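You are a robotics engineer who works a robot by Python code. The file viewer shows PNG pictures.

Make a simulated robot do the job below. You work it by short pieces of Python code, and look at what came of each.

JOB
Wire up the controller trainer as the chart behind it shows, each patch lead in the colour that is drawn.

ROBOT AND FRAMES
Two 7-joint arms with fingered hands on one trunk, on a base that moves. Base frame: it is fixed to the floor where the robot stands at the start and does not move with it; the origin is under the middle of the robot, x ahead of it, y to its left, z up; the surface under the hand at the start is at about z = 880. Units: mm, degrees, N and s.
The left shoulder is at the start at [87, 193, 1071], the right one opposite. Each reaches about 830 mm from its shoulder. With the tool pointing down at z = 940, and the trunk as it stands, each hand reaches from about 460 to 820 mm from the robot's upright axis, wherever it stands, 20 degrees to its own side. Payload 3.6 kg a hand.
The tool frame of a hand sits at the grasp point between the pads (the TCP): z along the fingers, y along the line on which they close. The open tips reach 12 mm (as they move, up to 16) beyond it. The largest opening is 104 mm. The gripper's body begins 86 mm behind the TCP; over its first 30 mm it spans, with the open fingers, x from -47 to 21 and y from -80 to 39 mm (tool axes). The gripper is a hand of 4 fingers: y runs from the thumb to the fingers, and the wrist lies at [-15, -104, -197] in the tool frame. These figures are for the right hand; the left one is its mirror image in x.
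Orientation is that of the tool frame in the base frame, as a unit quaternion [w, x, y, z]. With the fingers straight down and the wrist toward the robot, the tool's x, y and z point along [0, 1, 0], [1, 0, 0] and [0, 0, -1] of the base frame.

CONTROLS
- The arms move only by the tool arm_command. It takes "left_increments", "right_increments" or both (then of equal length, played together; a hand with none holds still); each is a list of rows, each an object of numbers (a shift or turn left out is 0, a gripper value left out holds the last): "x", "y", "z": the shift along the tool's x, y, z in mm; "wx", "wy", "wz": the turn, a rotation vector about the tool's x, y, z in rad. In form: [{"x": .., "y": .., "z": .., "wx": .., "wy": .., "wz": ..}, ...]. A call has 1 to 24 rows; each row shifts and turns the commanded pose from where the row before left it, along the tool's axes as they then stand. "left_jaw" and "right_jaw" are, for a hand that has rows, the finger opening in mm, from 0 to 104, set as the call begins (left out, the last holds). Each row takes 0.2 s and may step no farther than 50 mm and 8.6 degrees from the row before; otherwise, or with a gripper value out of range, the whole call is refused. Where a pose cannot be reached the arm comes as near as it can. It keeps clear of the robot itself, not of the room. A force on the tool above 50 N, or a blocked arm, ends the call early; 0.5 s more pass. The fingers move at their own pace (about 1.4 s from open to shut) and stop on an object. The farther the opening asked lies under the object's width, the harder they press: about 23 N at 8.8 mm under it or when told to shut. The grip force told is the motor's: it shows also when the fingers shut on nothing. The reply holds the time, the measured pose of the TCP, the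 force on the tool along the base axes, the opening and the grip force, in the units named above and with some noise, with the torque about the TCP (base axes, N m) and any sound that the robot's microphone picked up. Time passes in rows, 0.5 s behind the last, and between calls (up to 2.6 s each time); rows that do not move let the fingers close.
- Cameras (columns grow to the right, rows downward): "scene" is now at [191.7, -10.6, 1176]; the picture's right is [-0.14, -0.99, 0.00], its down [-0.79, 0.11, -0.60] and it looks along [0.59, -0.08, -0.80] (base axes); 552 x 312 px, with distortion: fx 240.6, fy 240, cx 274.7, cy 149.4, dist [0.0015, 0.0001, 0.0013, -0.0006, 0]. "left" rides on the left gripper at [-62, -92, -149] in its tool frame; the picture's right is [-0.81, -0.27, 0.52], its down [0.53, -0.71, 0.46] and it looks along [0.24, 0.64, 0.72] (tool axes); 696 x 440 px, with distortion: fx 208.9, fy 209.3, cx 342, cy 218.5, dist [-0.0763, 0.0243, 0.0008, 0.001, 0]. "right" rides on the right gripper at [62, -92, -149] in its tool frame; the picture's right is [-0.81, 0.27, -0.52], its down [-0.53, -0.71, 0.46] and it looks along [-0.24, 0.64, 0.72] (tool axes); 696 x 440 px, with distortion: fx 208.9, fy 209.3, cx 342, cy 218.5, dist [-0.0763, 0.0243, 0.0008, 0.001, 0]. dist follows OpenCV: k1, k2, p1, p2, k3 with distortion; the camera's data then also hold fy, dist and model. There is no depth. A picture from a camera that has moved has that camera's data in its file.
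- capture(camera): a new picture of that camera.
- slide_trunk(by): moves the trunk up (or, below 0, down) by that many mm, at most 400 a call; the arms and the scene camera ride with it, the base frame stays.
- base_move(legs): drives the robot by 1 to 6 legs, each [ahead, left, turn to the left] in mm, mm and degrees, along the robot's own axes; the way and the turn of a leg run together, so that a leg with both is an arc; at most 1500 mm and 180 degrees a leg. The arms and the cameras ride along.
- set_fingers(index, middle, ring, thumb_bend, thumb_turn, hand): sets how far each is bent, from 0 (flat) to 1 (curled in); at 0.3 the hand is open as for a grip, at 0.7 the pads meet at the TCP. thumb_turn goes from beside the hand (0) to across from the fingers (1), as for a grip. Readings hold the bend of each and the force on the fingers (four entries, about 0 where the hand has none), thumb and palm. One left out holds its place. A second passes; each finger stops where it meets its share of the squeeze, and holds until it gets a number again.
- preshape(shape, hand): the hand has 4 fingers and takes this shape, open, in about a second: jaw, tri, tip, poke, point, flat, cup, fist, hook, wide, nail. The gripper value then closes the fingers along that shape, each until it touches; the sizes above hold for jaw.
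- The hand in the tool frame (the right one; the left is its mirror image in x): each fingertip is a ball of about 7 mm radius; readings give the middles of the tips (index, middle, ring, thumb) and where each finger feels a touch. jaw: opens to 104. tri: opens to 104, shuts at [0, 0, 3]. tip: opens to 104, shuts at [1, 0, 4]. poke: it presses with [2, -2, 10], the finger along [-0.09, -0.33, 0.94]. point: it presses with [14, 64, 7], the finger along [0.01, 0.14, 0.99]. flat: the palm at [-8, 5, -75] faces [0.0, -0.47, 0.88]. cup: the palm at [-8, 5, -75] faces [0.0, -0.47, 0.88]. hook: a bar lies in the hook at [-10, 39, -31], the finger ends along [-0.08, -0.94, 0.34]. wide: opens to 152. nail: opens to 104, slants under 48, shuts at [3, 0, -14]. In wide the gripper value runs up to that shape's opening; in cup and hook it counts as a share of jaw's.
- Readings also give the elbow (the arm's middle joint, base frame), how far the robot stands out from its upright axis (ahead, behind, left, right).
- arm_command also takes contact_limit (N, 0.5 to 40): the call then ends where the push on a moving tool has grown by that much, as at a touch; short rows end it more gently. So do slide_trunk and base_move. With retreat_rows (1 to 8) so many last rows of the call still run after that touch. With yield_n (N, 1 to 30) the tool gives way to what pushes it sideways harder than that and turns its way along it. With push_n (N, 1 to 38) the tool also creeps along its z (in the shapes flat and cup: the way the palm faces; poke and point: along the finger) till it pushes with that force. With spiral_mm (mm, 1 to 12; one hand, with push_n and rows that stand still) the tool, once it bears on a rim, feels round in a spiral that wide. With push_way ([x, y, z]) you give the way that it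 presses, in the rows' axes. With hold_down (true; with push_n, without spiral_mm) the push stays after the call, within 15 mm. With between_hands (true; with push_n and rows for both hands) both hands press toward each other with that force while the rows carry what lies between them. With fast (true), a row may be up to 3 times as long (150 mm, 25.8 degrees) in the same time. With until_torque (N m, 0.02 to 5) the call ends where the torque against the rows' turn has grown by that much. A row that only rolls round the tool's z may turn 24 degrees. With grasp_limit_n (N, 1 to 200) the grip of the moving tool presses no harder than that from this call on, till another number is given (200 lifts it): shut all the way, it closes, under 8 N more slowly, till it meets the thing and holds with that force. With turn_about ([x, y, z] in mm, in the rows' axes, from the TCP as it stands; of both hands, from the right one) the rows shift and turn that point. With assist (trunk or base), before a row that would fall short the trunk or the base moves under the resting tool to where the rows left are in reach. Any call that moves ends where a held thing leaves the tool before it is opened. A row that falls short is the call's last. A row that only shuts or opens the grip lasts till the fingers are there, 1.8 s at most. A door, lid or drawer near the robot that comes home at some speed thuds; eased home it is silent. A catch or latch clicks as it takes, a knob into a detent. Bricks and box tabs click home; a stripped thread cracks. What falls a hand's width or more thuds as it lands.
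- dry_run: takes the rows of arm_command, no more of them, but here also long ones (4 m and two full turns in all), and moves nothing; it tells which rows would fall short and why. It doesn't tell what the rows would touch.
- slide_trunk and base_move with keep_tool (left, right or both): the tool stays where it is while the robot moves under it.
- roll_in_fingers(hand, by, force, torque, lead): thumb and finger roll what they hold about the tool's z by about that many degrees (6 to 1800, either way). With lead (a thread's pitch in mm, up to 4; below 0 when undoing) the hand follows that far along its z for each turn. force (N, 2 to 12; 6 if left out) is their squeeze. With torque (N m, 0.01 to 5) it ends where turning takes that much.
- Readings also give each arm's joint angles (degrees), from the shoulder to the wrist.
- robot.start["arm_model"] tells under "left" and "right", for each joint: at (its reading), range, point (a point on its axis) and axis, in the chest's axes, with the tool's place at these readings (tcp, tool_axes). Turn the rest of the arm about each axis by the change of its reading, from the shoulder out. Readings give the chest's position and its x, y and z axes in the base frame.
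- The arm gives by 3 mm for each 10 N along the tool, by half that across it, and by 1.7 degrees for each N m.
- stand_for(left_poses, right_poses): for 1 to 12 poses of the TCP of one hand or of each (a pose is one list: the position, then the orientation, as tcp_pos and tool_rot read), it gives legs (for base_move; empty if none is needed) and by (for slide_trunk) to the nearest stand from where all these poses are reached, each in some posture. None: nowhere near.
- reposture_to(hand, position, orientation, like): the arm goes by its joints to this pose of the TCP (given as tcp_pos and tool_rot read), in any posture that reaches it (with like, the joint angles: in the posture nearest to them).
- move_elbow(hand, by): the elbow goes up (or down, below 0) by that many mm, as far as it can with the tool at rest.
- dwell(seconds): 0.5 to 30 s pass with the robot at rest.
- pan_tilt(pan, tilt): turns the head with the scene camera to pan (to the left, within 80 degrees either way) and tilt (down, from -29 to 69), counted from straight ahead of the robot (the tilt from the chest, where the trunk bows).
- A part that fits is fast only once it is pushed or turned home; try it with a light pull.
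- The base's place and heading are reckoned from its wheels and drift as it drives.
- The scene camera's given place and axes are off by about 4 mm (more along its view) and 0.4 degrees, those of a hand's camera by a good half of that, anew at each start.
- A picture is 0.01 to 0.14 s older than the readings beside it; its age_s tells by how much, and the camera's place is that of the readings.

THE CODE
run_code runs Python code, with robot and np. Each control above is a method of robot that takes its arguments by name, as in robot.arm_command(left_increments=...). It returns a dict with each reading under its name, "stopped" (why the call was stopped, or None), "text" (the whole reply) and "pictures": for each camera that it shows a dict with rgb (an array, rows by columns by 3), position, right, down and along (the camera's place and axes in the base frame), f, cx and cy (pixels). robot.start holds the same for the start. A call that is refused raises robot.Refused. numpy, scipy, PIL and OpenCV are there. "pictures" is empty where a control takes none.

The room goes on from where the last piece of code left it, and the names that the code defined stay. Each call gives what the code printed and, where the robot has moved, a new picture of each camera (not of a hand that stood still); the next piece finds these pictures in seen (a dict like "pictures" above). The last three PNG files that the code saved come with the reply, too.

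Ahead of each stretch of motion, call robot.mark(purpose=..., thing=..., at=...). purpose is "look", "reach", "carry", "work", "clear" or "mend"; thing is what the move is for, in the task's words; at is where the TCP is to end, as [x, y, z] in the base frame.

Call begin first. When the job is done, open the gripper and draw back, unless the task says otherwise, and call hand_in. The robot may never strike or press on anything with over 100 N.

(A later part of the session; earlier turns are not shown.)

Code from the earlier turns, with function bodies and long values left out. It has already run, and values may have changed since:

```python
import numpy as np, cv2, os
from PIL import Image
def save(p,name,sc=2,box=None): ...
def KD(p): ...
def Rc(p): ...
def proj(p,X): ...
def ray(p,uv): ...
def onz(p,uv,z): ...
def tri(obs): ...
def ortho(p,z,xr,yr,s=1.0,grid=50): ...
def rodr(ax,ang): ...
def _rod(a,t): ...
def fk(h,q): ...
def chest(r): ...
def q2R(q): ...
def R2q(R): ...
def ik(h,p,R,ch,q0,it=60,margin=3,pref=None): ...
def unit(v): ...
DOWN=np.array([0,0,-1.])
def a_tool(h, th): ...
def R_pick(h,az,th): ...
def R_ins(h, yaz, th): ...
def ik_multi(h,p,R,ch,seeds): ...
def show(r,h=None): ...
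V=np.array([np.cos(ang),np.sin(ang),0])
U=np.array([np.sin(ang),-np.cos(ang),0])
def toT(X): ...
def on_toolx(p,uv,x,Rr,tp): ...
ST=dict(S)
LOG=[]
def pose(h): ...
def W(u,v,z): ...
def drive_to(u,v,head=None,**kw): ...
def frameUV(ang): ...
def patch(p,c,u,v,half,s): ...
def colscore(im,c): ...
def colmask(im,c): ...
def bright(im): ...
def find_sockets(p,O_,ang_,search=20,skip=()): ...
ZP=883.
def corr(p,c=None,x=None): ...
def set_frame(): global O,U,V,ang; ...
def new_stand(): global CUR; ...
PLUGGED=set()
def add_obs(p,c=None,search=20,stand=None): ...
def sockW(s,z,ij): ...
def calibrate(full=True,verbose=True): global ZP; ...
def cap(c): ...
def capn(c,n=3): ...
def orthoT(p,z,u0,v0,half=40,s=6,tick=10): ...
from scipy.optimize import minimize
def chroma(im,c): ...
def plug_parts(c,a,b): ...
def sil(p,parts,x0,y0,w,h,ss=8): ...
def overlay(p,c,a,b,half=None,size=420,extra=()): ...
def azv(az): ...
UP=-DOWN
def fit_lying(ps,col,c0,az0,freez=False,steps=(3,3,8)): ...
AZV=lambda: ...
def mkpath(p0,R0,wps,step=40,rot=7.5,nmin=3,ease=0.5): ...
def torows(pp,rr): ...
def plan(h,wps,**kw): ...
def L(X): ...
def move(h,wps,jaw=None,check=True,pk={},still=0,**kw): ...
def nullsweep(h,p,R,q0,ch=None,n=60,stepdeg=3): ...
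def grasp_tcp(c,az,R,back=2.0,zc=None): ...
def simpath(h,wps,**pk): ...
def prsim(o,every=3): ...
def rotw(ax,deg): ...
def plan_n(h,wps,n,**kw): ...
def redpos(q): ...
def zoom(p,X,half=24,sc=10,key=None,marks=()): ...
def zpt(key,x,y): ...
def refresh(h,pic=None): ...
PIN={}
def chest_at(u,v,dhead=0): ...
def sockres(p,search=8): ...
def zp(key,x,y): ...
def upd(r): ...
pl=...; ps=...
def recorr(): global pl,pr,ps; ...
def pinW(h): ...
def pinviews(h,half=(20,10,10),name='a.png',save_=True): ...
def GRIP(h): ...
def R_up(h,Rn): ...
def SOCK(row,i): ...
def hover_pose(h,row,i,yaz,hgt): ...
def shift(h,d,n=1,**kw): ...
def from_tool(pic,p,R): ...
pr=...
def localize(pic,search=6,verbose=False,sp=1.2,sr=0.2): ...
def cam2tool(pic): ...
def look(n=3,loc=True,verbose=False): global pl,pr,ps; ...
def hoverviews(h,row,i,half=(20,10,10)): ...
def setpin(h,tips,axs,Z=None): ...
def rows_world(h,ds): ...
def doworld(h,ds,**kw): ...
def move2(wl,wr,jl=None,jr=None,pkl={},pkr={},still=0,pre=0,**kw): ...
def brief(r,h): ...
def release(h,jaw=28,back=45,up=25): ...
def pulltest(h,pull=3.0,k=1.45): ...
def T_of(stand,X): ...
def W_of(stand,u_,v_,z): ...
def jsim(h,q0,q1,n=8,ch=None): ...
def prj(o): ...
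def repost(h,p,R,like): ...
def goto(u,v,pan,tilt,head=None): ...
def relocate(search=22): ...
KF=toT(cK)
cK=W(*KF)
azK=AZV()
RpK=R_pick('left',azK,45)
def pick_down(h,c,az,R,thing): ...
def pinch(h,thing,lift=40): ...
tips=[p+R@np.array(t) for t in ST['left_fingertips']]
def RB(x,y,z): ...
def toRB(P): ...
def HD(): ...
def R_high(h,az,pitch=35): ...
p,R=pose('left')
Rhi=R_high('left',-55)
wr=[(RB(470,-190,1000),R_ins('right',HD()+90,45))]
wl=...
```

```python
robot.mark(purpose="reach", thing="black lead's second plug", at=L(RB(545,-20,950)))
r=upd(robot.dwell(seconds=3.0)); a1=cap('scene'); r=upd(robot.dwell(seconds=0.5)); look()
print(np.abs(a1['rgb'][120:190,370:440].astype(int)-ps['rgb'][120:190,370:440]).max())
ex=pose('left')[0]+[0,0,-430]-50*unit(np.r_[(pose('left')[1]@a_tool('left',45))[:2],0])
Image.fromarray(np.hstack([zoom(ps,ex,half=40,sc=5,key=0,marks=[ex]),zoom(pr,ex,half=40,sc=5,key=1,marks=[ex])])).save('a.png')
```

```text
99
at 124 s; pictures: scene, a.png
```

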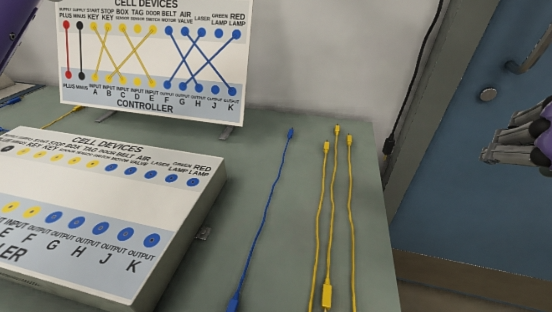

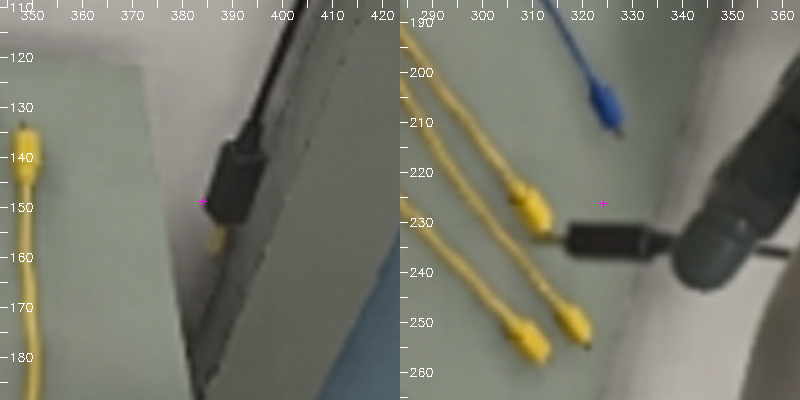

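```python
def settle(X,maxn=8,half=22):
    uv=proj(ps,X)[0].astype(int); sl=(slice(max(uv[1]-half,0),uv[1]+half),slice(max(uv[0]-half,0),uv[0]+half))
    f=lambda q:cv2.GaussianBlur(q['rgb'][sl].astype(np.float32),(0,0),0.8)
    a=f(cap('scene'))
    for k in range(maxn):
        upd(robot.dwell(seconds=0.6)); b=f(cap('scene')); d=np.abs(a-b).max(); a=b
        if d<12: break
    print('settled after',k+1,d)
settle(ex); look()
Image.fromarray(np.hstack([zoom(ps,ex,half=25,sc=8,key=0),zoom(pr,ex,half=25,sc=8,key=1)])).save('a.png')
```

```text
settled after 1 2.9717178
at 125 s; pictures: scene, a.png
```

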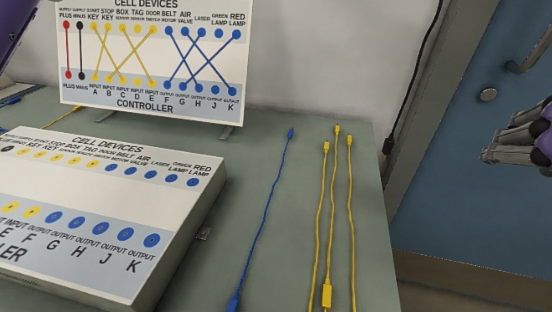

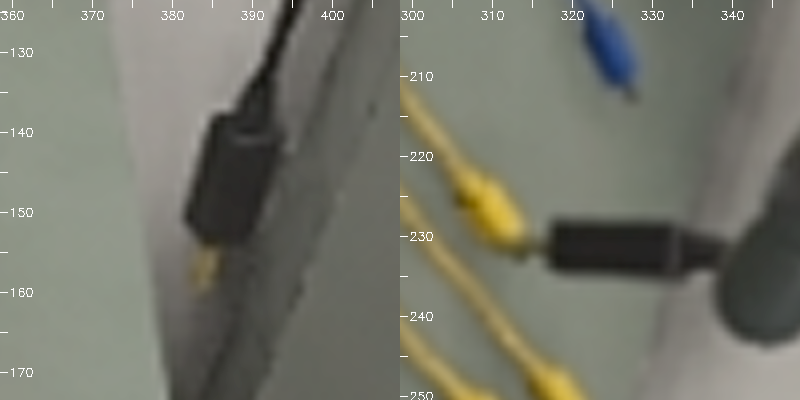

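```python
def hang_axes(x):
    a=unit(DOWN+np.radians(x[3])*np.array([1.,0,0])+np.radians(x[4])*np.array([0,1.,0])); b=azv(x[5]); b=unit(b-a*(a@b)); return a,b
def fit_hang(pics,col,c0,masks=None):
    data=[]
    for p in pics:
        P=np.vstack(plug_parts(c0,DOWN,azv(0))[:2]); uv=proj(p,P); mg=int(6*p['f']/np.linalg.norm(c0-p['position']))+1
        x0,y0=np.floor(uv.min(0)).astype(int)-mg; x1,y1=np.ceil(uv.max(0)).astype(int)+mg
        data.append((p,x0,y0,x1-x0,y1-y0,chroma(p['rgb'][y0:y1,x0:x1],col)))
    def cost(x):
        a,b=hang_axes(x); parts=plug_parts(c0+x[:3],a,b); e=0.01*(x[3]**2+x[4]**2)
        for p,x0,y0,w,h,m in data:
            wt=1-sil(p,parts[3:],x0,y0,w,h)*0.9
            e+=(wt*(sil(p,parts[:3],x0,y0,w,h)-m)**2).sum()
        return e
    best=[]
    for az in (0,30,60):
        x=np.array([0,0,0,0,0,az+HD()])
        for k in range(2):
            f=minimize(cost,x,method='Nelder-Mead',options=dict(initial_simplex=np.vstack([x,x+np.diag([2,2,2,4,4,12])/(1+k)]),xatol=0.1,fatol=0.02,maxfev=400)); x=f.x
        best.append((f.fun,x))
    best.sort(key=lambda t:t[0]); x=best[0][1]; a,b=hang_axes(x)
    print('hang fit RB',toRB(c0+x[:3]),'tilt',x[3:5],[(round(f,1),round((t[5]-HD())%90)) for f,t in best])
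    return c0+x[:3],a,b
X,res=tri([zpt(0,233,180),zpt(1,617,247)]); print(toRB(X),res)
c2,a2,b2=fit_hang([ps,pr],'k',X)
Image.fromarray(np.hstack([overlay(q,c2,a2,b2,size=400) for q in (ps,pr)])).save('a.png')
```

```text
[570.68 -21.26 954.8 ] [array([ 0. , -0.1]), array([-0.1, -0.1])]
hang fit RB [568.39 -23.31 955.88] tilt [-6.15 -5.88] [(np.float64(107.9), 40), (np.float64(108.0), 40), (np.float64(108.1), 39)]
at 125 s; pictures: a.png
```

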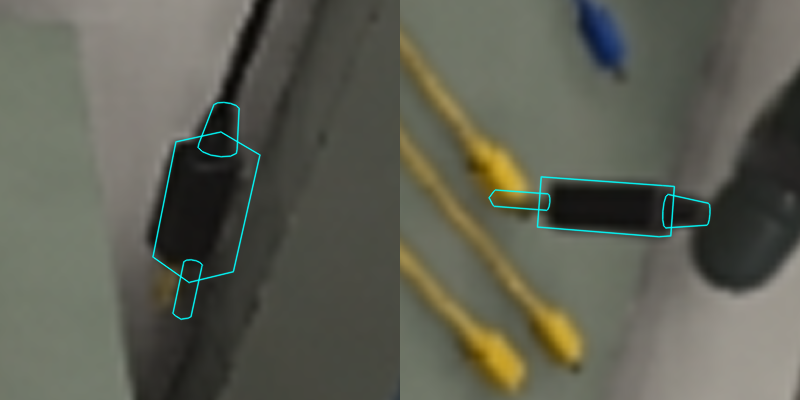

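```python
def plug_parts(c,a,b):
    n=np.cross(a,b); t=np.radians(np.arange(0,360,30)); ring=np.outer(np.cos(t),b)+np.outer(np.sin(t),n)
    box=np.array([c+a*i*15+b*j*5+n*k*6 for i in(-1,1) for j in(-1,1) for k in(-1,1)])
    rel=np.vstack([c-a*15+ring*4,c-a*25+ring*2.6]); cord=np.vstack([c-a*25+ring*2,c-a*33+ring*2])
    pin=np.vstack([c+a*15+ring*2,c+a*29.5+ring*2,[c+a*31]])
    return box,rel,cord,pin
def approach_hang(h,c,yaz,jaw=34):
    R=R_ins(h,yaz,45); e=unit(np.r_[R[:2,2],0]); tg=c+[0,0,1.5]-R@np.array([0,-1,3.5])
    r=move(h,[(tg-45*e+[0,0,8],R),(tg,R)],jaw=jaw,pk=dict(step=25))
    return r
c2=X
r=approach_hang('right',c2,HD()+125)
settle(c2); look(); p,R=pose('right'); tips=[p+R@np.array(t) for t in ST['right_fingertips']]
Image.fromarray(np.hstack([zoom(pr,c2+[0,0,-10],half=25,sc=8,key=0,marks=[c2+[0,0,-31],c2+[0,0,-15],tips[0],tips[3]]),zoom(ps,c2+[0,0,-10],half=20,sc=10,key=1,marks=[c2+[0,0,-31],c2+[0,0,-15],tips[0],tips[3]])])).save('a.png')
```

```text
right t 127.4 stop: None | T [812.9 211.  959. ] F [0.6, 0.2, -0.1] w 34.5 ff 0.0 q [ -46  135   83   98  133  -43 -105] elbowT [1141.  -88. 1112.]
   err [4.64 0.48 0.22] deg 0.23
settled after 3 6.7696304
at 131 s; pictures: scene, right, a.png
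```

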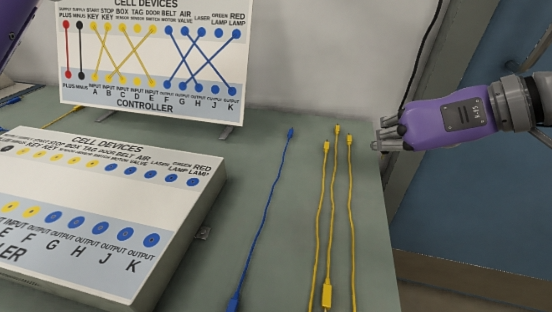

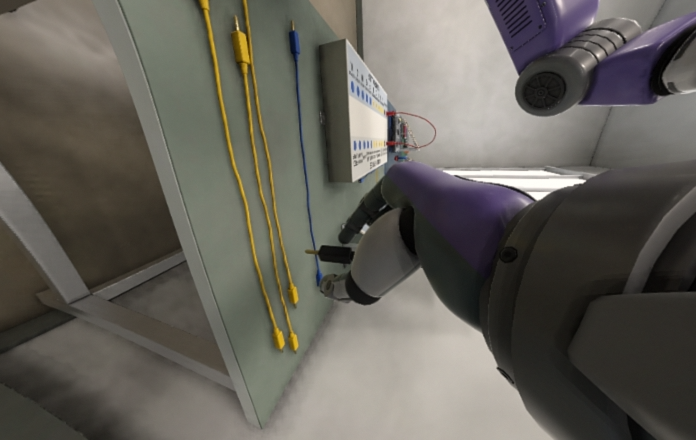

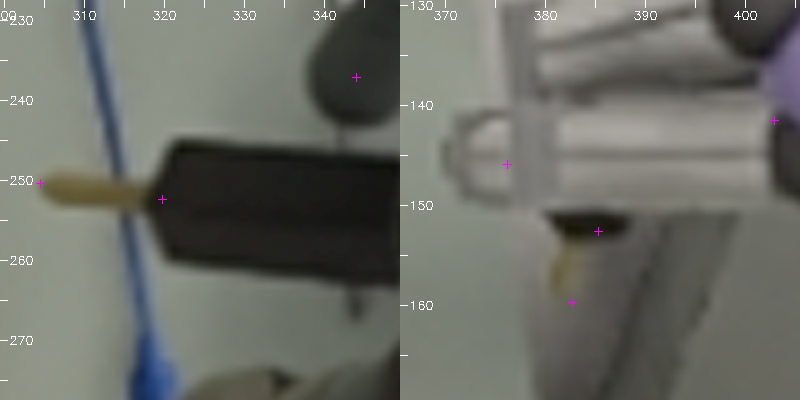

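```python
def close_on(h,c,thing):
    p,R=refresh(h); d=c+[0,0,1.5]-(p+R@np.array([0,-1,3.5])); print('correction tool',R.T@d)
    robot.mark(purpose="work", thing=thing+": pinch", at=L(p+d))
    dd=R.T@d
    r=upd(robot.arm_command(**{h+'_increments':[dict(zip('xyz',map(float,dd)))]+[{'x':0.}]*5,h+'_jaw':0.})); brief(r,h); print(r[h+'_fingertips'])
    return r
tip,res=tri([zpt(0,42,186),zpt(1,558,292)]); print(toRB(tip),res,toRB(c2))
base,res=tri([zpt(0,165,200),zpt(1,573,228)]); print(toRB(base),res)
c2=tip+[0,0,31]
r=close_on('right',c2,"black lead's second plug")
look()
PIN['right']=(GRIP('right')+32*a_tool('right',45),a_tool('right',45))
im=pinviews('right')
```

```text
[572.3  -18.93 923.3 ] [array([0.6, 0.4]), array([-0. ,  0.4])] [570.68 -21.26 954.8 ]
[572.19 -17.54 938.35] [array([-0., -0.]), array([-0., -0.])]
correction tool [0.52 4.61 2.79]
right t 135.9 stop: None | T [808.9 208.9 957.4] F [-0.3, -0.9, -0.4] w 6.1 ff 21.1 q [ -46  135   82   98  133  -42 -104] elbowT [1140.  -87. 1108.]
[[1.9, 10.0, 4.4], [-8.0, -3.3, -50.2], [-24.7, -7.2, -57.6], [-0.1, -9.9, 2.6]]
at 136 s; pictures: scene, right, a.png
```

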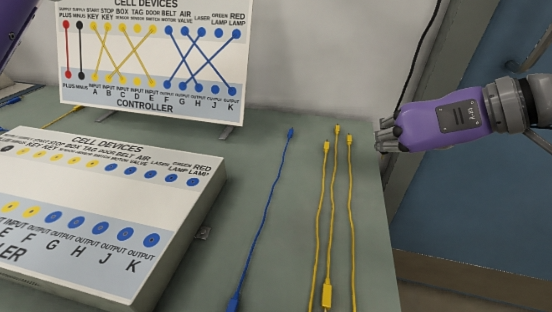

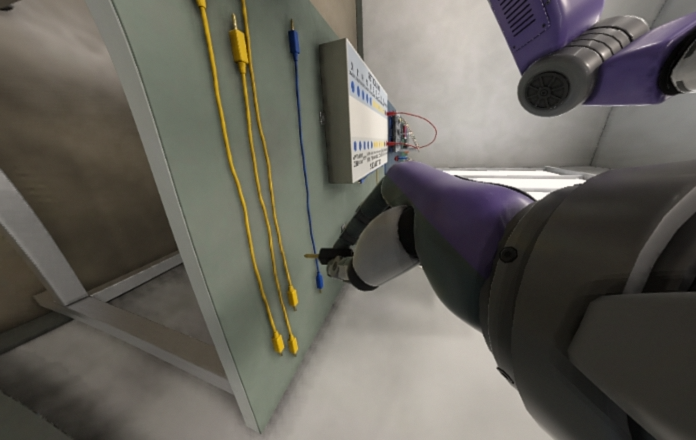

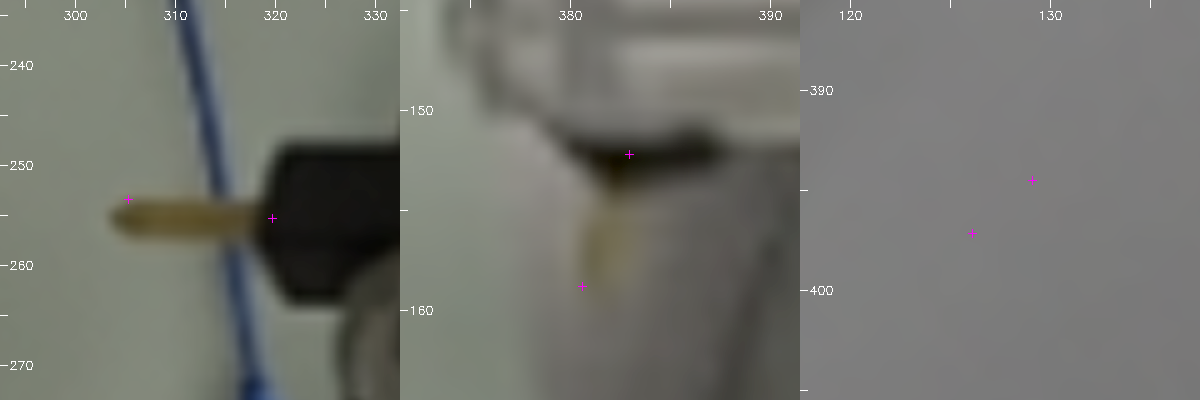

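```python
setpin('right',[(110,217),(598,308),None],[(255,222),(618,185),None])
def carry_pose(uT,uB,uR,vR=-470):
    wr=[(RB(120-vR,-(uT+40-uR),985),R_ins('right',HD()+120,45))]
    wl=[(RB(-75-vR,-(uB-20-uR),1005),R_ins('left',HD()-130,45))]
    return wl,wr
wl,wr=carry_pose(44,44,-20)
prsim(simpath('left',wl),4); prsim(simpath('right',wr))
robot.mark(purpose="carry", thing="black patch lead", at=L(W(44,120,930)))
r=move2(wl,wr)
```

```text
right tip T [810.68 211.86 922.77] [array([-0.1, -0.1]), array([ 0. , -0.9])] axis uv [6.8 2.3] plane res [-0.0, -1.4] tool (array([24.23, -2.05, 27.01]), array([ 0.72, -0.12,  0.68])) dir from grip [ 0.7  -0.06  0.71]
[153.  22. -65.  91.  51. -73. 135.] e 0.0 0.0 elbow [ 477.   31. 1228.] wrist [ 716.   42. 1391.]
[145.  35. -69. 110.  42. -55. 121.] e 0.0 0.0 elbow [ 412.   34. 1179.] wrist [ 672.   45. 1305.]
[141.  45. -75. 118.  38. -32. 101.] e 0.0 0.0 elbow [ 364.   19. 1149.] wrist [ 635.   59. 1244.]
[149.  51. -93. 121.  41.  -8.  77.] e 0.0 0.0 elbow [ 337.   -6. 1165.] wrist [ 612.   73. 1206.]
[ 165.   49. -116.  122.   31.   11.   66.] e 0.0 0.0 elbow [ 339.  -29. 1211.] wrist [ 607.   76. 1185.]
[ 167.   46. -119.  126.   -4.   17.   76.] e 0.1 0.0 elbow [ 349.  -27. 1222.] wrist [ 620.   60. 1171.]
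[ 167.   42. -119.  132.  -40.   19.   92.] e 0.0 0.0 elbow [ 367.  -20. 1232.] wrist [ 642.   26. 1155.]
[ -46.  135.   83.   98.  133.  -42. -105.] e 0.0 0.0 elbow [1141.  -88. 1112.] wrist [ 961.  139. 1108.]
[ -44.  127.   84.   94.  136.  -51. -108.] e 0.0 0.0 elbow [1170. -125. 1114.] wrist [1041.  133. 1135.]
left t 142.2 stop: None | T [ 814.2   31.7 1006.8] F [-0.5, -0.4, 0.1] w 7.8 ff 9.3 q [ 170   40 -123  132  -29   16   82] elbowT [ 378.  -23. 1247.]
   err [ 0.88 -6.05  1.8 ]
right t 142.2 stop: None | T [897.  212.9 981.1] F [0.2, -0.4, 0.0] w 5.3 ff 22.0 q [ -44  126   84   95  136  -49 -107] elbowT [1170. -126. 1114.]
   err [-2.62 -0.48 -3.9 ]
at 142 s; pictures: scene, right, left
```

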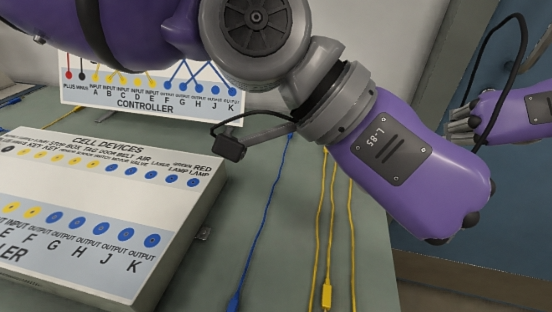

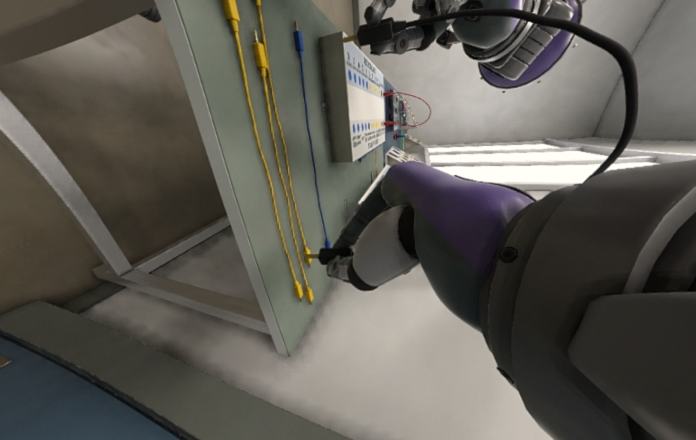

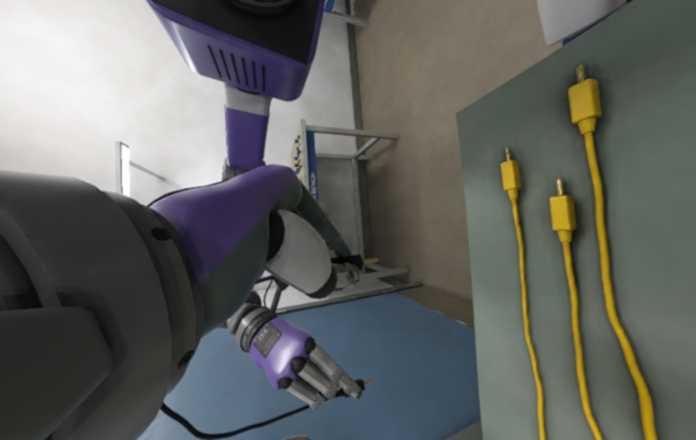

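```python
r=goto(-20,-470,-12,38)
```

```text
leg [-173.2  714.2    8.7] stopped None now [ -26.1 -472.4] 10.8 t 149.2
at 151 s; pictures: scene, right, left
```

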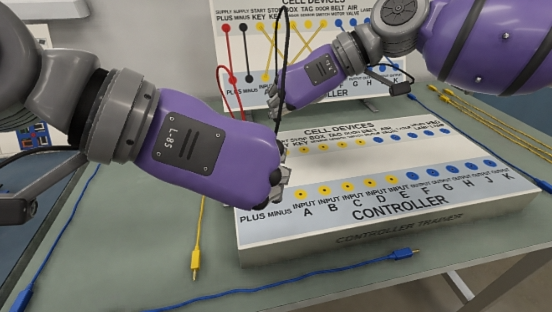

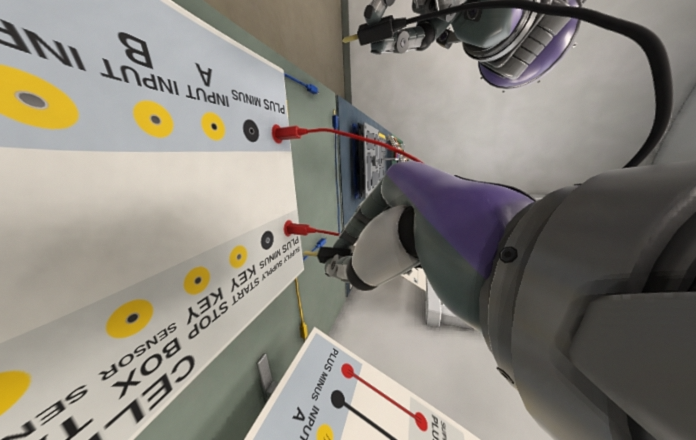

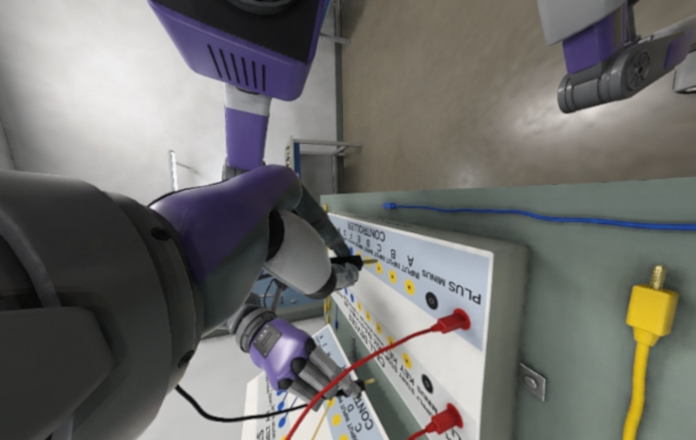

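```python
relocate()
im=pinviews('right')
```

```text
sockets seen [19, 8, 10] O [475.1  -96.03 880.88] ang 10.93 robot T [ -37.19 -473.54] heading rel -0.1 L [  17.94  -75.51 1007.88] R [ 71.16 114.85 982.64]
at 151 s; pictures: a.png
```

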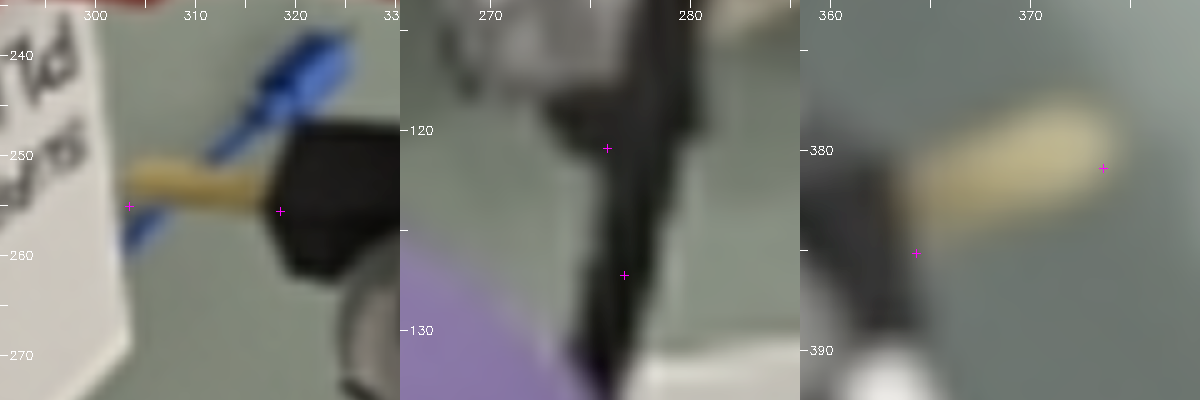

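```python
setpin('right',[(118,176),None,(1113,135)],[(262,194),None,(900,212)])
def hover(h,row,i,yaz,thing,hgt=6,via=25):
    hp,hR=hover_pose(h,row,i,yaz,hgt)
    robot.mark(purpose="carry", thing=thing, at=L(hp))
    r=move(h,([(hp+[0,0,via],hR)] if via else [])+[(hp,hR)],pk=dict(step=22),still=2)
    look(); hoverviews(h,row,i); return r
r=hover('right',1,1,120,'black plug to SUPPLY MINUS')
```

```text
right tip T [ 71.71 114.76 945.46] [array([0., 0.]), array([ 0.2, -0.2])] axis uv [ 0.8 -0.2] plane res [-0.1, 0.3] tool (array([26.56, -0.44, 26.01]), array([ 0.71, -0.01,  0.7 ])) dir from grip [ 0.75 -0.01  0.66]
right t 151.9 stop: None | T [ 43.4 120.5 922.4] F [0.1, 0.4, 0.1] w 5.3 ff 21.8 q [ -51  129   82   95  134  -42 -112] elbowT [ 379. -165. 1091.]
   err [ 0.35  0.67 -1.66] deg 0.54
pin tip - socket (u,v,z) [0.05 0.06 5.56] axis [-0.1 -0.1]
at 152 s; pictures: scene, right, a.png
```

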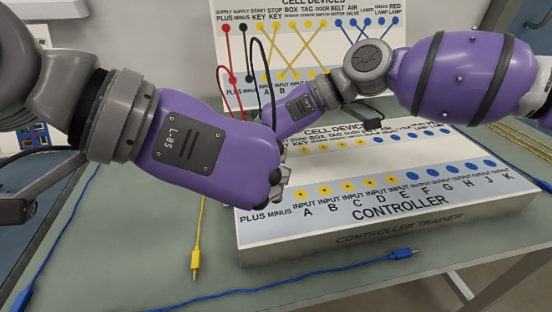

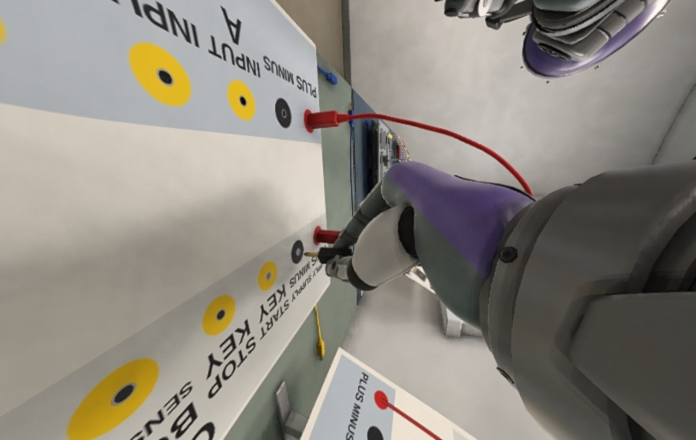

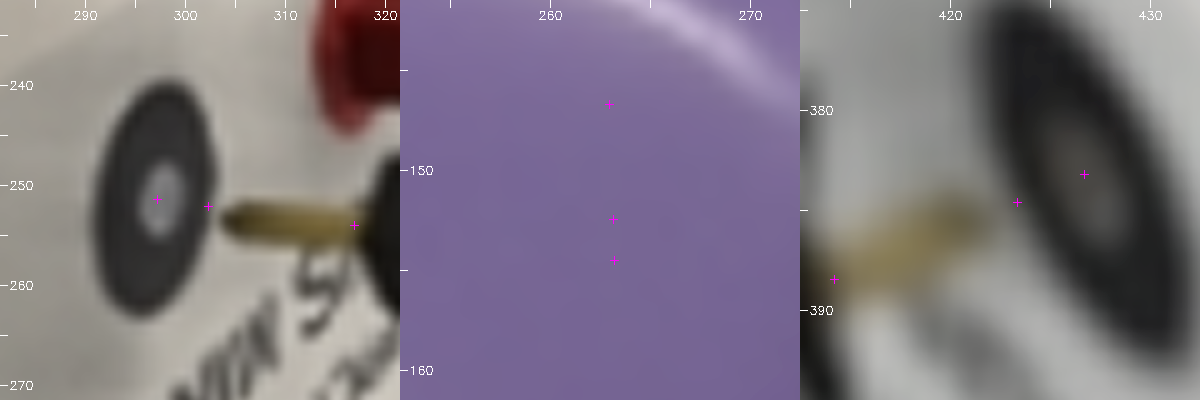

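```python
def depth(h,row,i): return ZP-pinW(h)[0][2]
def enter(h,row,i,thing):
    s=SOCK(row,i); t,a=pinW(h); d=s-t; print('correct',d@U,d@V,d[2])
    robot.mark(purpose="work", thing=thing, at=L(pose(h)[0]+d-[0,0,16]))
    lat=np.r_[d[:2],0]; dz=d[2]-7.5; n=int(np.ceil(-dz/2.6))
    r=doworld(h,[lat+[0,0,dz/n*0.5]]+[[0,0,dz/n*0.5]]+[[0,0,dz/n]]*(n-1),contact_limit=4)
    look(); hoverviews(h,row,i); return r
def press(h,row,i):
    dz=16.3-depth(h,row,i)+8; n=int(np.ceil(dz/2.6))
    r=doworld(h,[[0,0,-dz/n]]*n,contact_limit=19)
    return 'snap' in r['text']
def insert(h,row,i,thing):
    r=enter(h,row,i,thing)
    if depth(h,row,i)<4.5 or r[h+'_ft_force'][2]>2.5: print('NOT IN'); return False
    if not press(h,row,i):
        look(); hoverviews(h,row,i); print('NO SNAP'); return False
    r=pulltest(h,pull=2.5); look(); hoverviews(h,row,i)
    ok=r[h+'_ft_force'][2]<-1.0 and depth(h,row,i)>12.5
    print('HOLDS' if ok else 'CHECK')
    if ok: PLUGGED.add((row,i))
    return ok
setpin('right',[(221,219),None,(995,212)],[(350,227),None,(845,283)])
ok=insert('right',1,1,'black plug into SUPPLY MINUS')
```

```text
right tip T [ 44.59 120.91 887.95] [array([-0., -0.]), array([-0.1,  0.1])] axis uv [3.5 1.6] plane res [-0.2, 0.1] tool (array([25.15, -1.3 , 25.28]), array([ 0.72, -0.08,  0.69])) dir from grip [ 0.74 -0.04  0.67]
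correct -0.5866057409901395 -0.9054377147569392 -7.067032502734605
t 153.8 stop  | moved uvz [  0.92  -2.11 -13.4 ] F uvz [-0.17 -0.88  3.  ] Tq [0.03, -0.02, -0.02] w 5.3 ff 22.4 21.7
pin tip - socket (u,v,z) [ 0.02 -0.77 -5.9 ] axis [3.4 1.7]
NOT IN
at 154 s; pictures: scene, right, a.png
```

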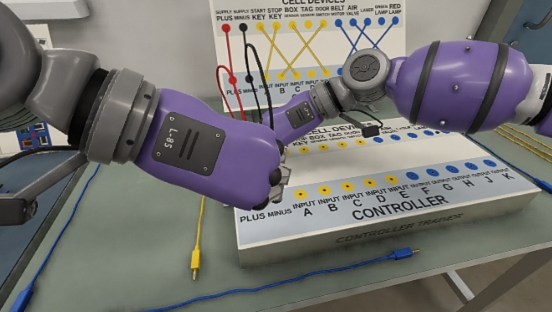

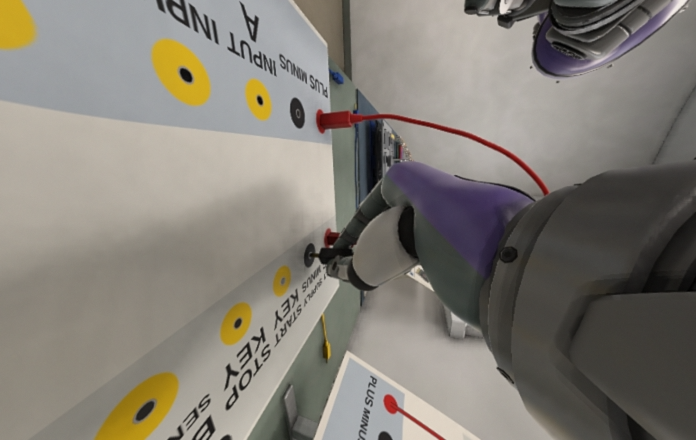

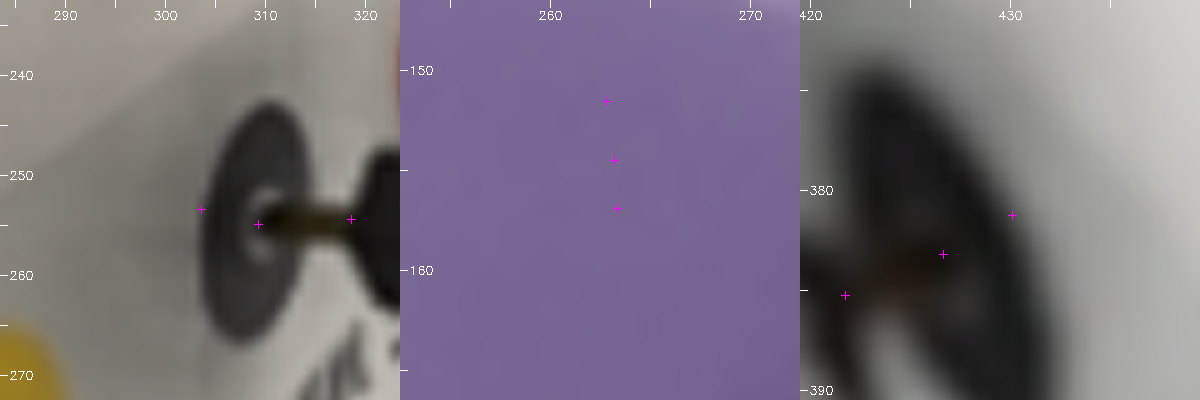

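```python
def finish(h,row,i):
    if not press(h,row,i):
        look(); hoverviews(h,row,i); print('NO SNAP'); return False
    r=pulltest(h,pull=2.5); look(); hoverviews(h,row,i)
    ok=r[h+'_ft_force'][2]<-1.0 and depth(h,row,i)>12.5
    print('HOLDS' if ok else 'CHECK')
    if ok: PLUGGED.add((row,i))
    return ok
def insert(h,row,i,thing):
    r=enter(h,row,i,thing)
    if depth(h,row,i)<4.5: print('NOT IN'); return False
    return finish(h,row,i)
ok=finish('right',1,1)
```

```text
t 155.7 stop  | moved uvz [-0.88 -0.85 -9.  ] F uvz [ 1.01 -1.11 17.8 ] Tq [0.16, 0.07, -0.03] w 5.4 ff 22.7 24.4
pin tip - socket (u,v,z) [ -0.21  -0.63 -15.4 ] axis [2.9 2.2]
NO SNAP
at 156 s; pictures: scene, right, a.png
```

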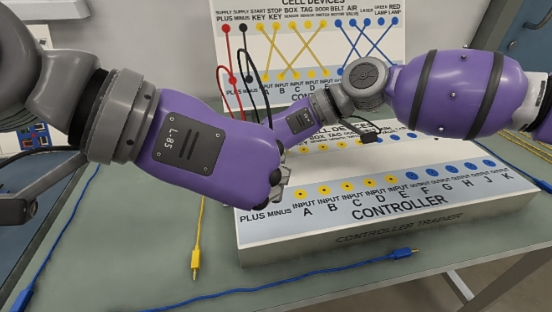

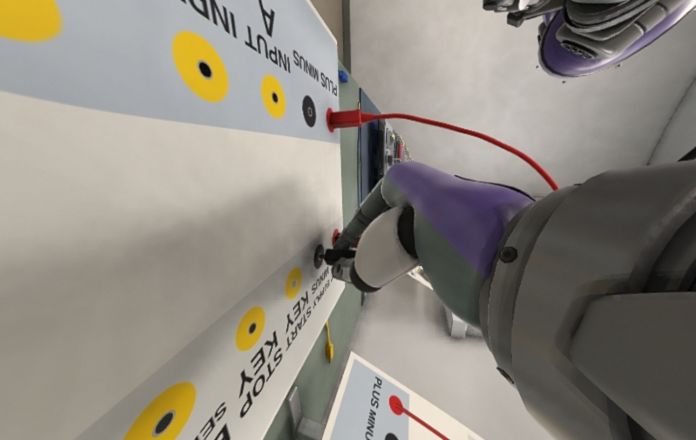

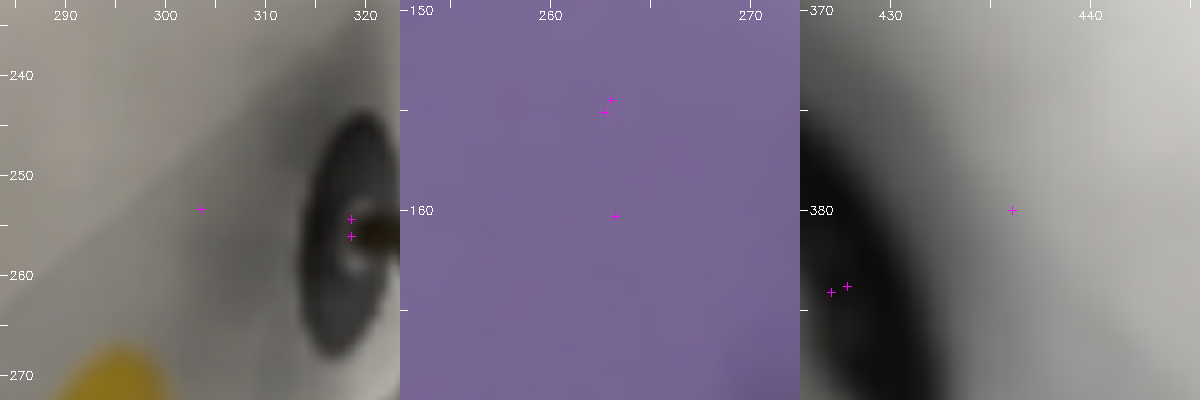

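```python
look(); s=SOCK(1,1)
def plugviews(h,row,i,half=(28,22)):
    own,oth=(pr,pl) if h=='right' else (pl,pr); s=SOCK(row,i)
    Image.fromarray(np.hstack([zoom(q,s+[0,0,14],half=hf,sc=500//(2*hf),key=k,marks=[s,s+[0,0,15],s+[0,0,30]]) for k,(q,hf) in enumerate(zip((own,oth),(25,25)))])).save('a.png')
plugviews('right',1,1); print(ST['right_fingertips'],LOG[-2]['right_fingertips'],ST['right_finger forces'])
print([l for l in LOG[-1]['text'].split('\n') if l.startswith('right')])
```

```text
[[1.0, 11.1, 4.3], [-7.7, -1.8, -59.3], [-25.2, -5.0, -66.0], [-5.1, -8.7, 1.9]] [[1.0, 11.1, 4.3], [-7.7, -1.8, -59.3], [-25.2, -5.0, -66.0], [0.3, -10.4, 3.5]] [22.7, 0.0, 0.0, 0.0, 24.4, 0.0]
['right_tcp_pos: [598.7, -116.4, 900.0]', 'right_tool_rot: [0.366, -0.313, 0.864, 0.144]', 'right_ft_force: [-0.9, -1.2, 17.8]', 'right_wrist_torque: [0.16, 0.07, -0.03]', 'right_gripper_width: 5.4', 'right_grasp_force: 22.7', 'right_shape: tip', 'right_bend: [0.66, 1.0, 1.0, 0.68, 1.0]', 'right_finger forces: [22.7, 0.0, 0.0, 0.0, 24.4, 0.0]', 'right_fingertips: [[1.0, 11.1, 4.3], [-7.7, -1.8, -59.3], [-25.2, -5.0, -66.0], [-5.1, -8.7, 1.9]]', 'right_touch: [[-0.2, 7.2, 4.0], -, -, [-4.0, -5.1, 3.1]]', 'right_joint angles: [-54.3, 129.0, 82.3, 95.8, 134.3, -39.3, -114.2]', 'right_elbow: [384.0, -502.9, 1076.4]', "right joints allow a turn about the tool's z of: [110.0, -90.0]"]
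at 156 s; pictures: a.png
```

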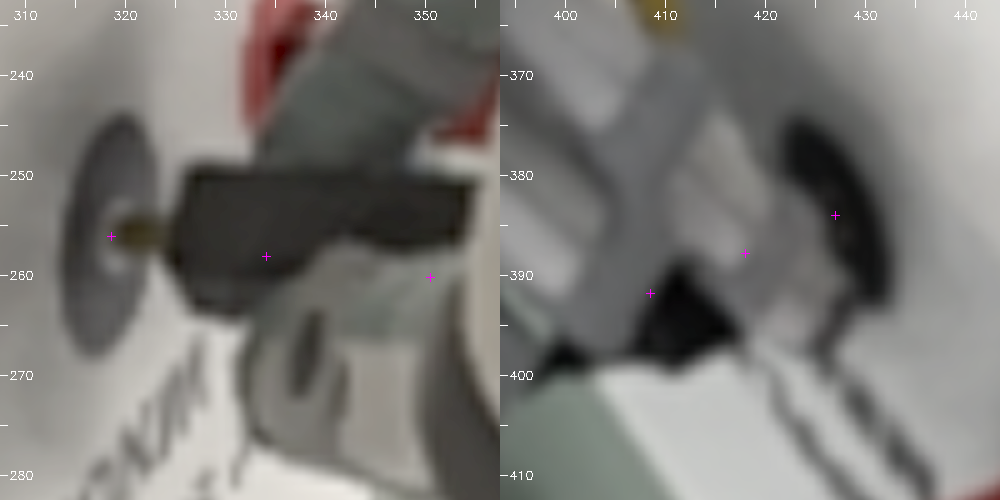

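```python
robot.mark(purpose="mend", thing="black plug in SUPPLY MINUS: straighten", at=L(pose('right')[0]+[0,0,4]))
r=doworld('right',[[0,0,3.7]]*3+[[0,0,0]]*2)
look(); plugviews('right',1,1); print(ST['right_fingertips'],ST['right_bend']); print(toT(pinW('right')[0])-toT(SOCK(1,1)))
```

```text
t 156.9 stop  | moved uvz [-0.37  0.17  3.3 ] F uvz [-0.34  0.37  3.1 ] Tq [0.05, 0.06, -0.02] w 4.7 ff 21.7 22.2
[[0.6, 10.1, 3.6], [-7.7, -1.8, -59.3], [-25.2, -5.0, -66.0], [-2.9, -8.8, 2.2]] [0.66, 1.0, 1.0, 0.68, 1.0]
[  0.15  -0.99 -13.32]
at 157 s; pictures: scene, a.png
```

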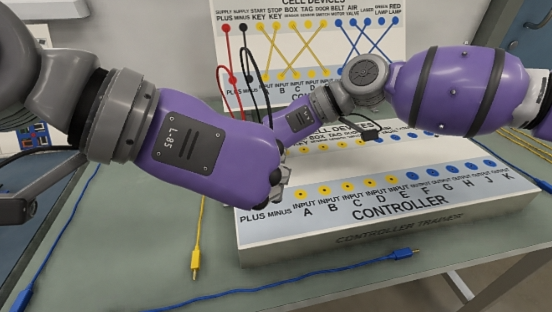

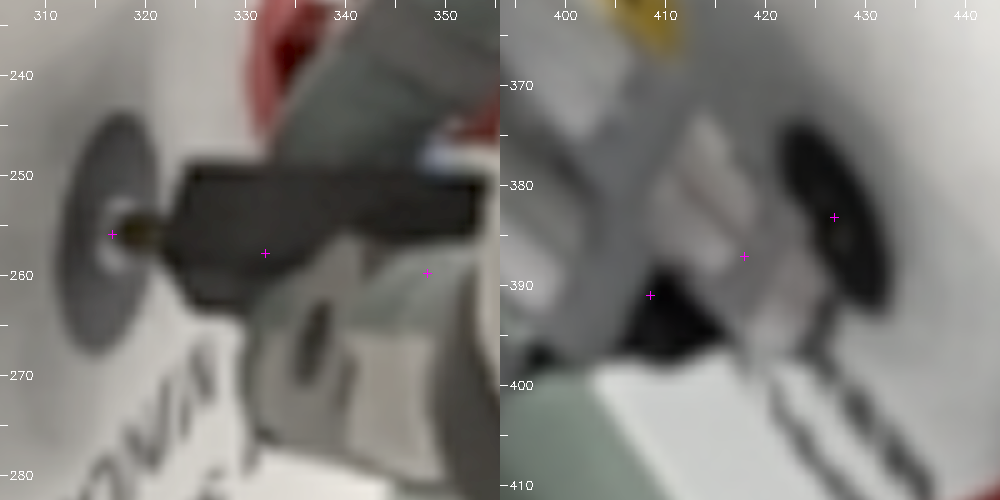

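```python
def tip_about(h,P,m_az,deg,extra=np.zeros(3)):
    p,R=pose(h); Q=rotw(np.cross(UP,azv(m_az)),deg)
    return move(h,[(P+Q@(p-P)+extra,Q@R)],pk=dict(rot=3,nmin=3),still=2,check=False)
r=tip_about('right',SOCK(1,1)-[0,0,4],AZV()-28,7.5,np.array([0,0,1.5]))
print(r['right_wrist_torque'],r['right_fingertips'])
look(); plugviews('right',1,1)
```

```text
right t 158.2 stop: None | T [ 45.4 119.6 903. ] F [-3.1, -2.0, -0.8] w 4.5 ff 23.0 q [ -56  131   84   90  140  -46 -114] elbowT [ 373. -158. 1075.]
   err [-1.65 -0.29 -1.73] deg 0.54
[0.01, 0.01, -0.01] [[2.0, 10.1, 4.0], [-7.7, -1.8, -59.3], [-25.2, -5.0, -66.0], [-3.8, -8.6, 1.5]]
at 158 s; pictures: scene, right, a.png
```

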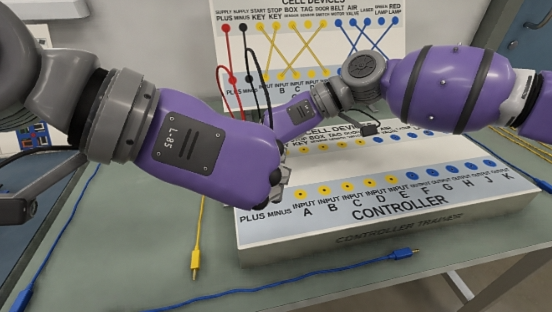

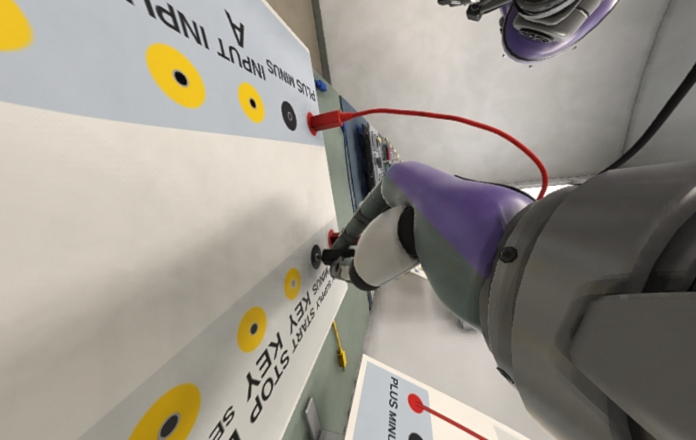

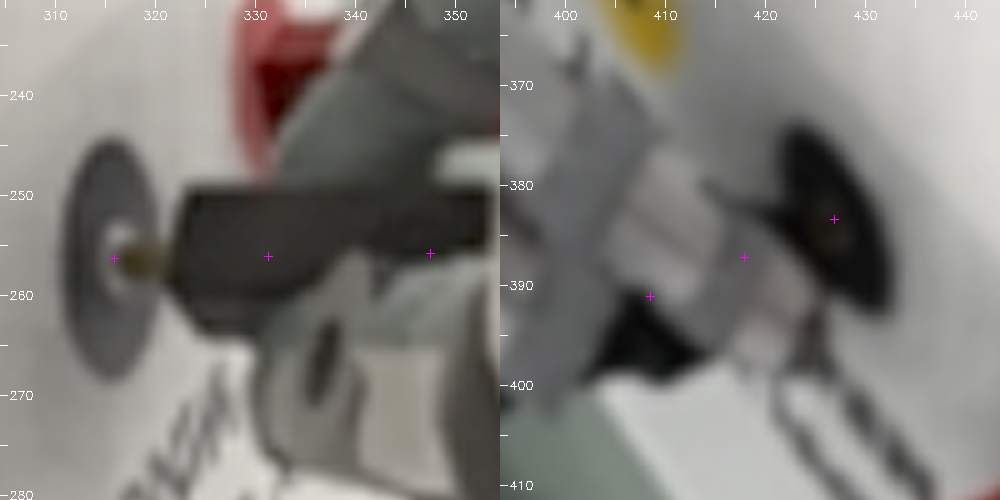

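```python
robot.mark(purpose="work", thing="black plug into SUPPLY MINUS", at=L(pose('right')[0]-[0,0,8]))
r=doworld('right',[np.array([-0.5,-0.4,-2.4])]*2+[[0,0,-2.4]]*6,contact_limit=20)
print(r['right_fingertips'])
look(); plugviews('right',1,1)
```

```text
t 160.5 stop stopped in row 8 (right hand): the force on the tool changed by as muc | moved uvz [-0.87 -1.36 -3.5 ] F uvz [ 0.4  -3.74  4.5 ] Tq [0.1, 0.06, 0.02] w 4.6 ff 24.6 22.4
[[2.5, 11.3, 4.8], [-7.7, -1.8, -59.3], [-25.2, -5.0, -66.0], [-7.9, -8.4, 1.0]]
at 160 s; pictures: scene, right, a.png
```

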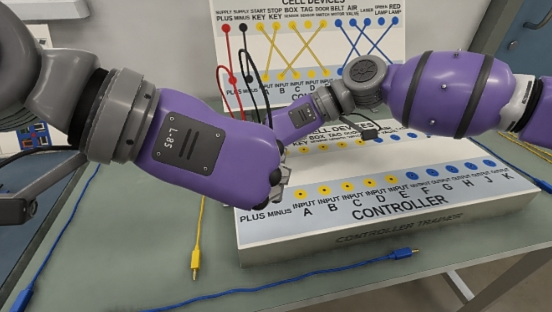

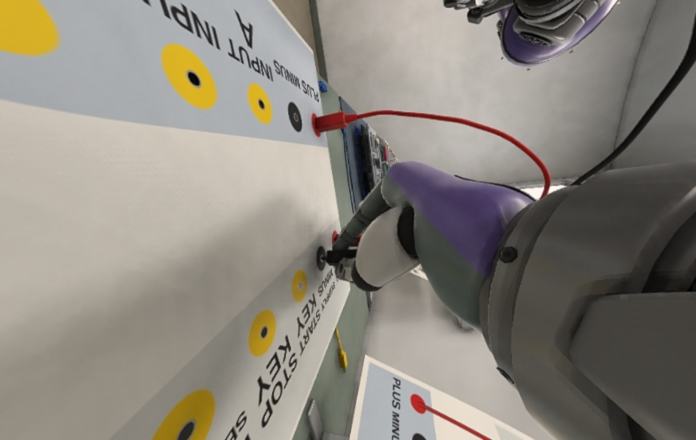

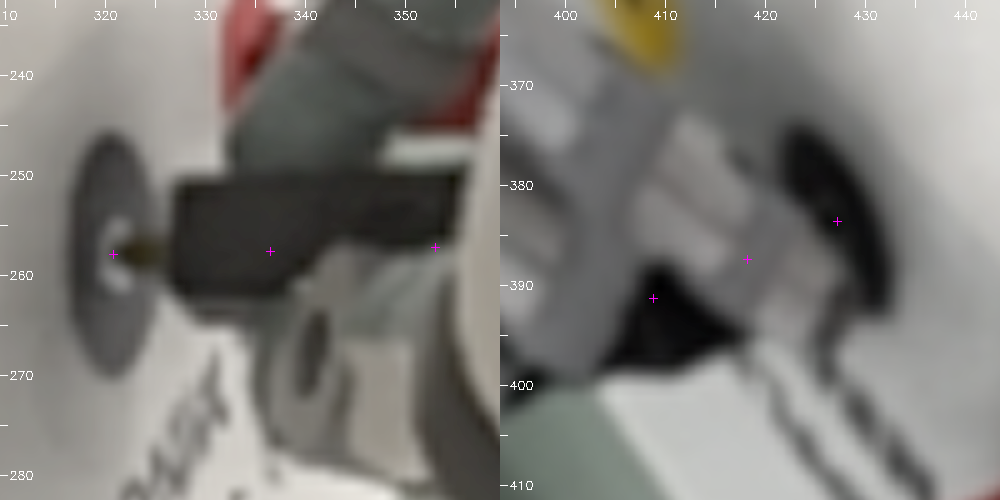

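```python
for l in LOG:
    t=l.get('time',0)
    for h,(t0,t1) in (('right',(62,69)),('left',(76,82)),('right',(151,161))):
        if t0<=t<=t1:
            R=q2R(l[h+'_tool_rot']); F=np.array(l[h+'_ft_force']); T=np.array(l[h+'_wrist_torque']); ft=np.array(l[h+'_fingertips'])
            rr=R@(np.array([1,1,1])*(PIN[h][0]-6*PIN[h][1]))/1000; M=T-np.cross(rr,F); y=unit(np.r_[R[:2,1],0]); e=unit(np.r_[R[:2,2],0])
            print(h,t,'F(e,y,z)',np.array([F@e,F@y,F[2]]).round(1),'M(e,y)',np.array([M@e,M@y]).round(2),'idx',ft[0],'thumb',ft[3],'snap' in l['text'])
```

```text
right 63.1 F(e,y,z) [-0.5  0.3  0.8] M(e,y) [ 0.01 -0.02] idx [1.3 9.  3.7] thumb [ -1.3 -11.    1.5] False
right 65.1 F(e,y,z) [-1.1 -1.8  3.7] M(e,y) [ 0.04 -0.03] idx [1.3 9.  3.7] thumb [ -3.8 -11.3   1.9] False
right 66.8 F(e,y,z) [-1.1  1.4 10.4] M(e,y) [ 0.01 -0.09] idx [1.3 9.  3.7] thumb [ -3.8 -11.3   1.9] True
right 67.9 F(e,y,z) [2.5 4.3 1.7] M(e,y) [-0.08  0.05] idx [1.3 9.  3.7] thumb [ -2.6 -11.4   1.4] False
right 68.8 F(e,y,z) [-1.8  0.8 -3.9] M(e,y) [-0.   -0.04] idx [2.3 9.5 3.5] thumb [ -0.7 -11.1   1.5] False
left 77.7 F(e,y,z) [ 0.5 -1.9 -3.1] M(e,y) [-0.04 -0.07] idx [-2.2  8.7  3.2] thumb [  0.1 -11.5   2.6] False
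left 79.7 F(e,y,z) [-1.  -2.2 14.7] M(e,y) [-0.05 -0.08] idx [-0.9  9.6  3.2] thumb [  0.  -10.9   1.5] True
left 81.1 F(e,y,z) [ 0.2 -1.7 -4.6] M(e,y) [ 0.03 -0.02] idx [-2.   8.7  2.5] thumb [ -2.5 -10.5   2.8] False
right 151.9 F(e,y,z) [0.3 0.2 0.1] M(e,y) [0. 0.] idx [ 1.3 10.   4.3] thumb [ 0.9 -9.9  2.7] False
right 153.8 F(e,y,z) [-0.7  0.6  3. ] M(e,y) [-0.01 -0.05] idx [ 1.  11.1  4.3] thumb [  0.3 -10.4   3.5] False
right 155.7 F(e,y,z) [-1.5 -0.3 17.8] M(e,y) [ 0.18 -0.08] idx [ 1.  11.1  4.3] thumb [-5.1 -8.7  1.9] False
right 156.9 F(e,y,z) [0.5 0.1 3.1] M(e,y) [0.08 0.03] idx [ 0.6 10.1  3.6] thumb [-2.9 -8.8  2.2] False
right 158.2 F(e,y,z) [-3.6  0.5 -0.8] M(e,y) [-0.01 -0.11] idx [ 2.  10.1  4. ] thumb [-3.8 -8.6  1.5] False
right 160.5 F(e,y,z) [-3.2  1.5  4.5] M(e,y) [ 0.04 -0.13] idx [ 2.5 11.3  4.8] thumb [-7.9 -8.4  1. ] False
at 160 s; pictures: none, as the robot has not moved
```

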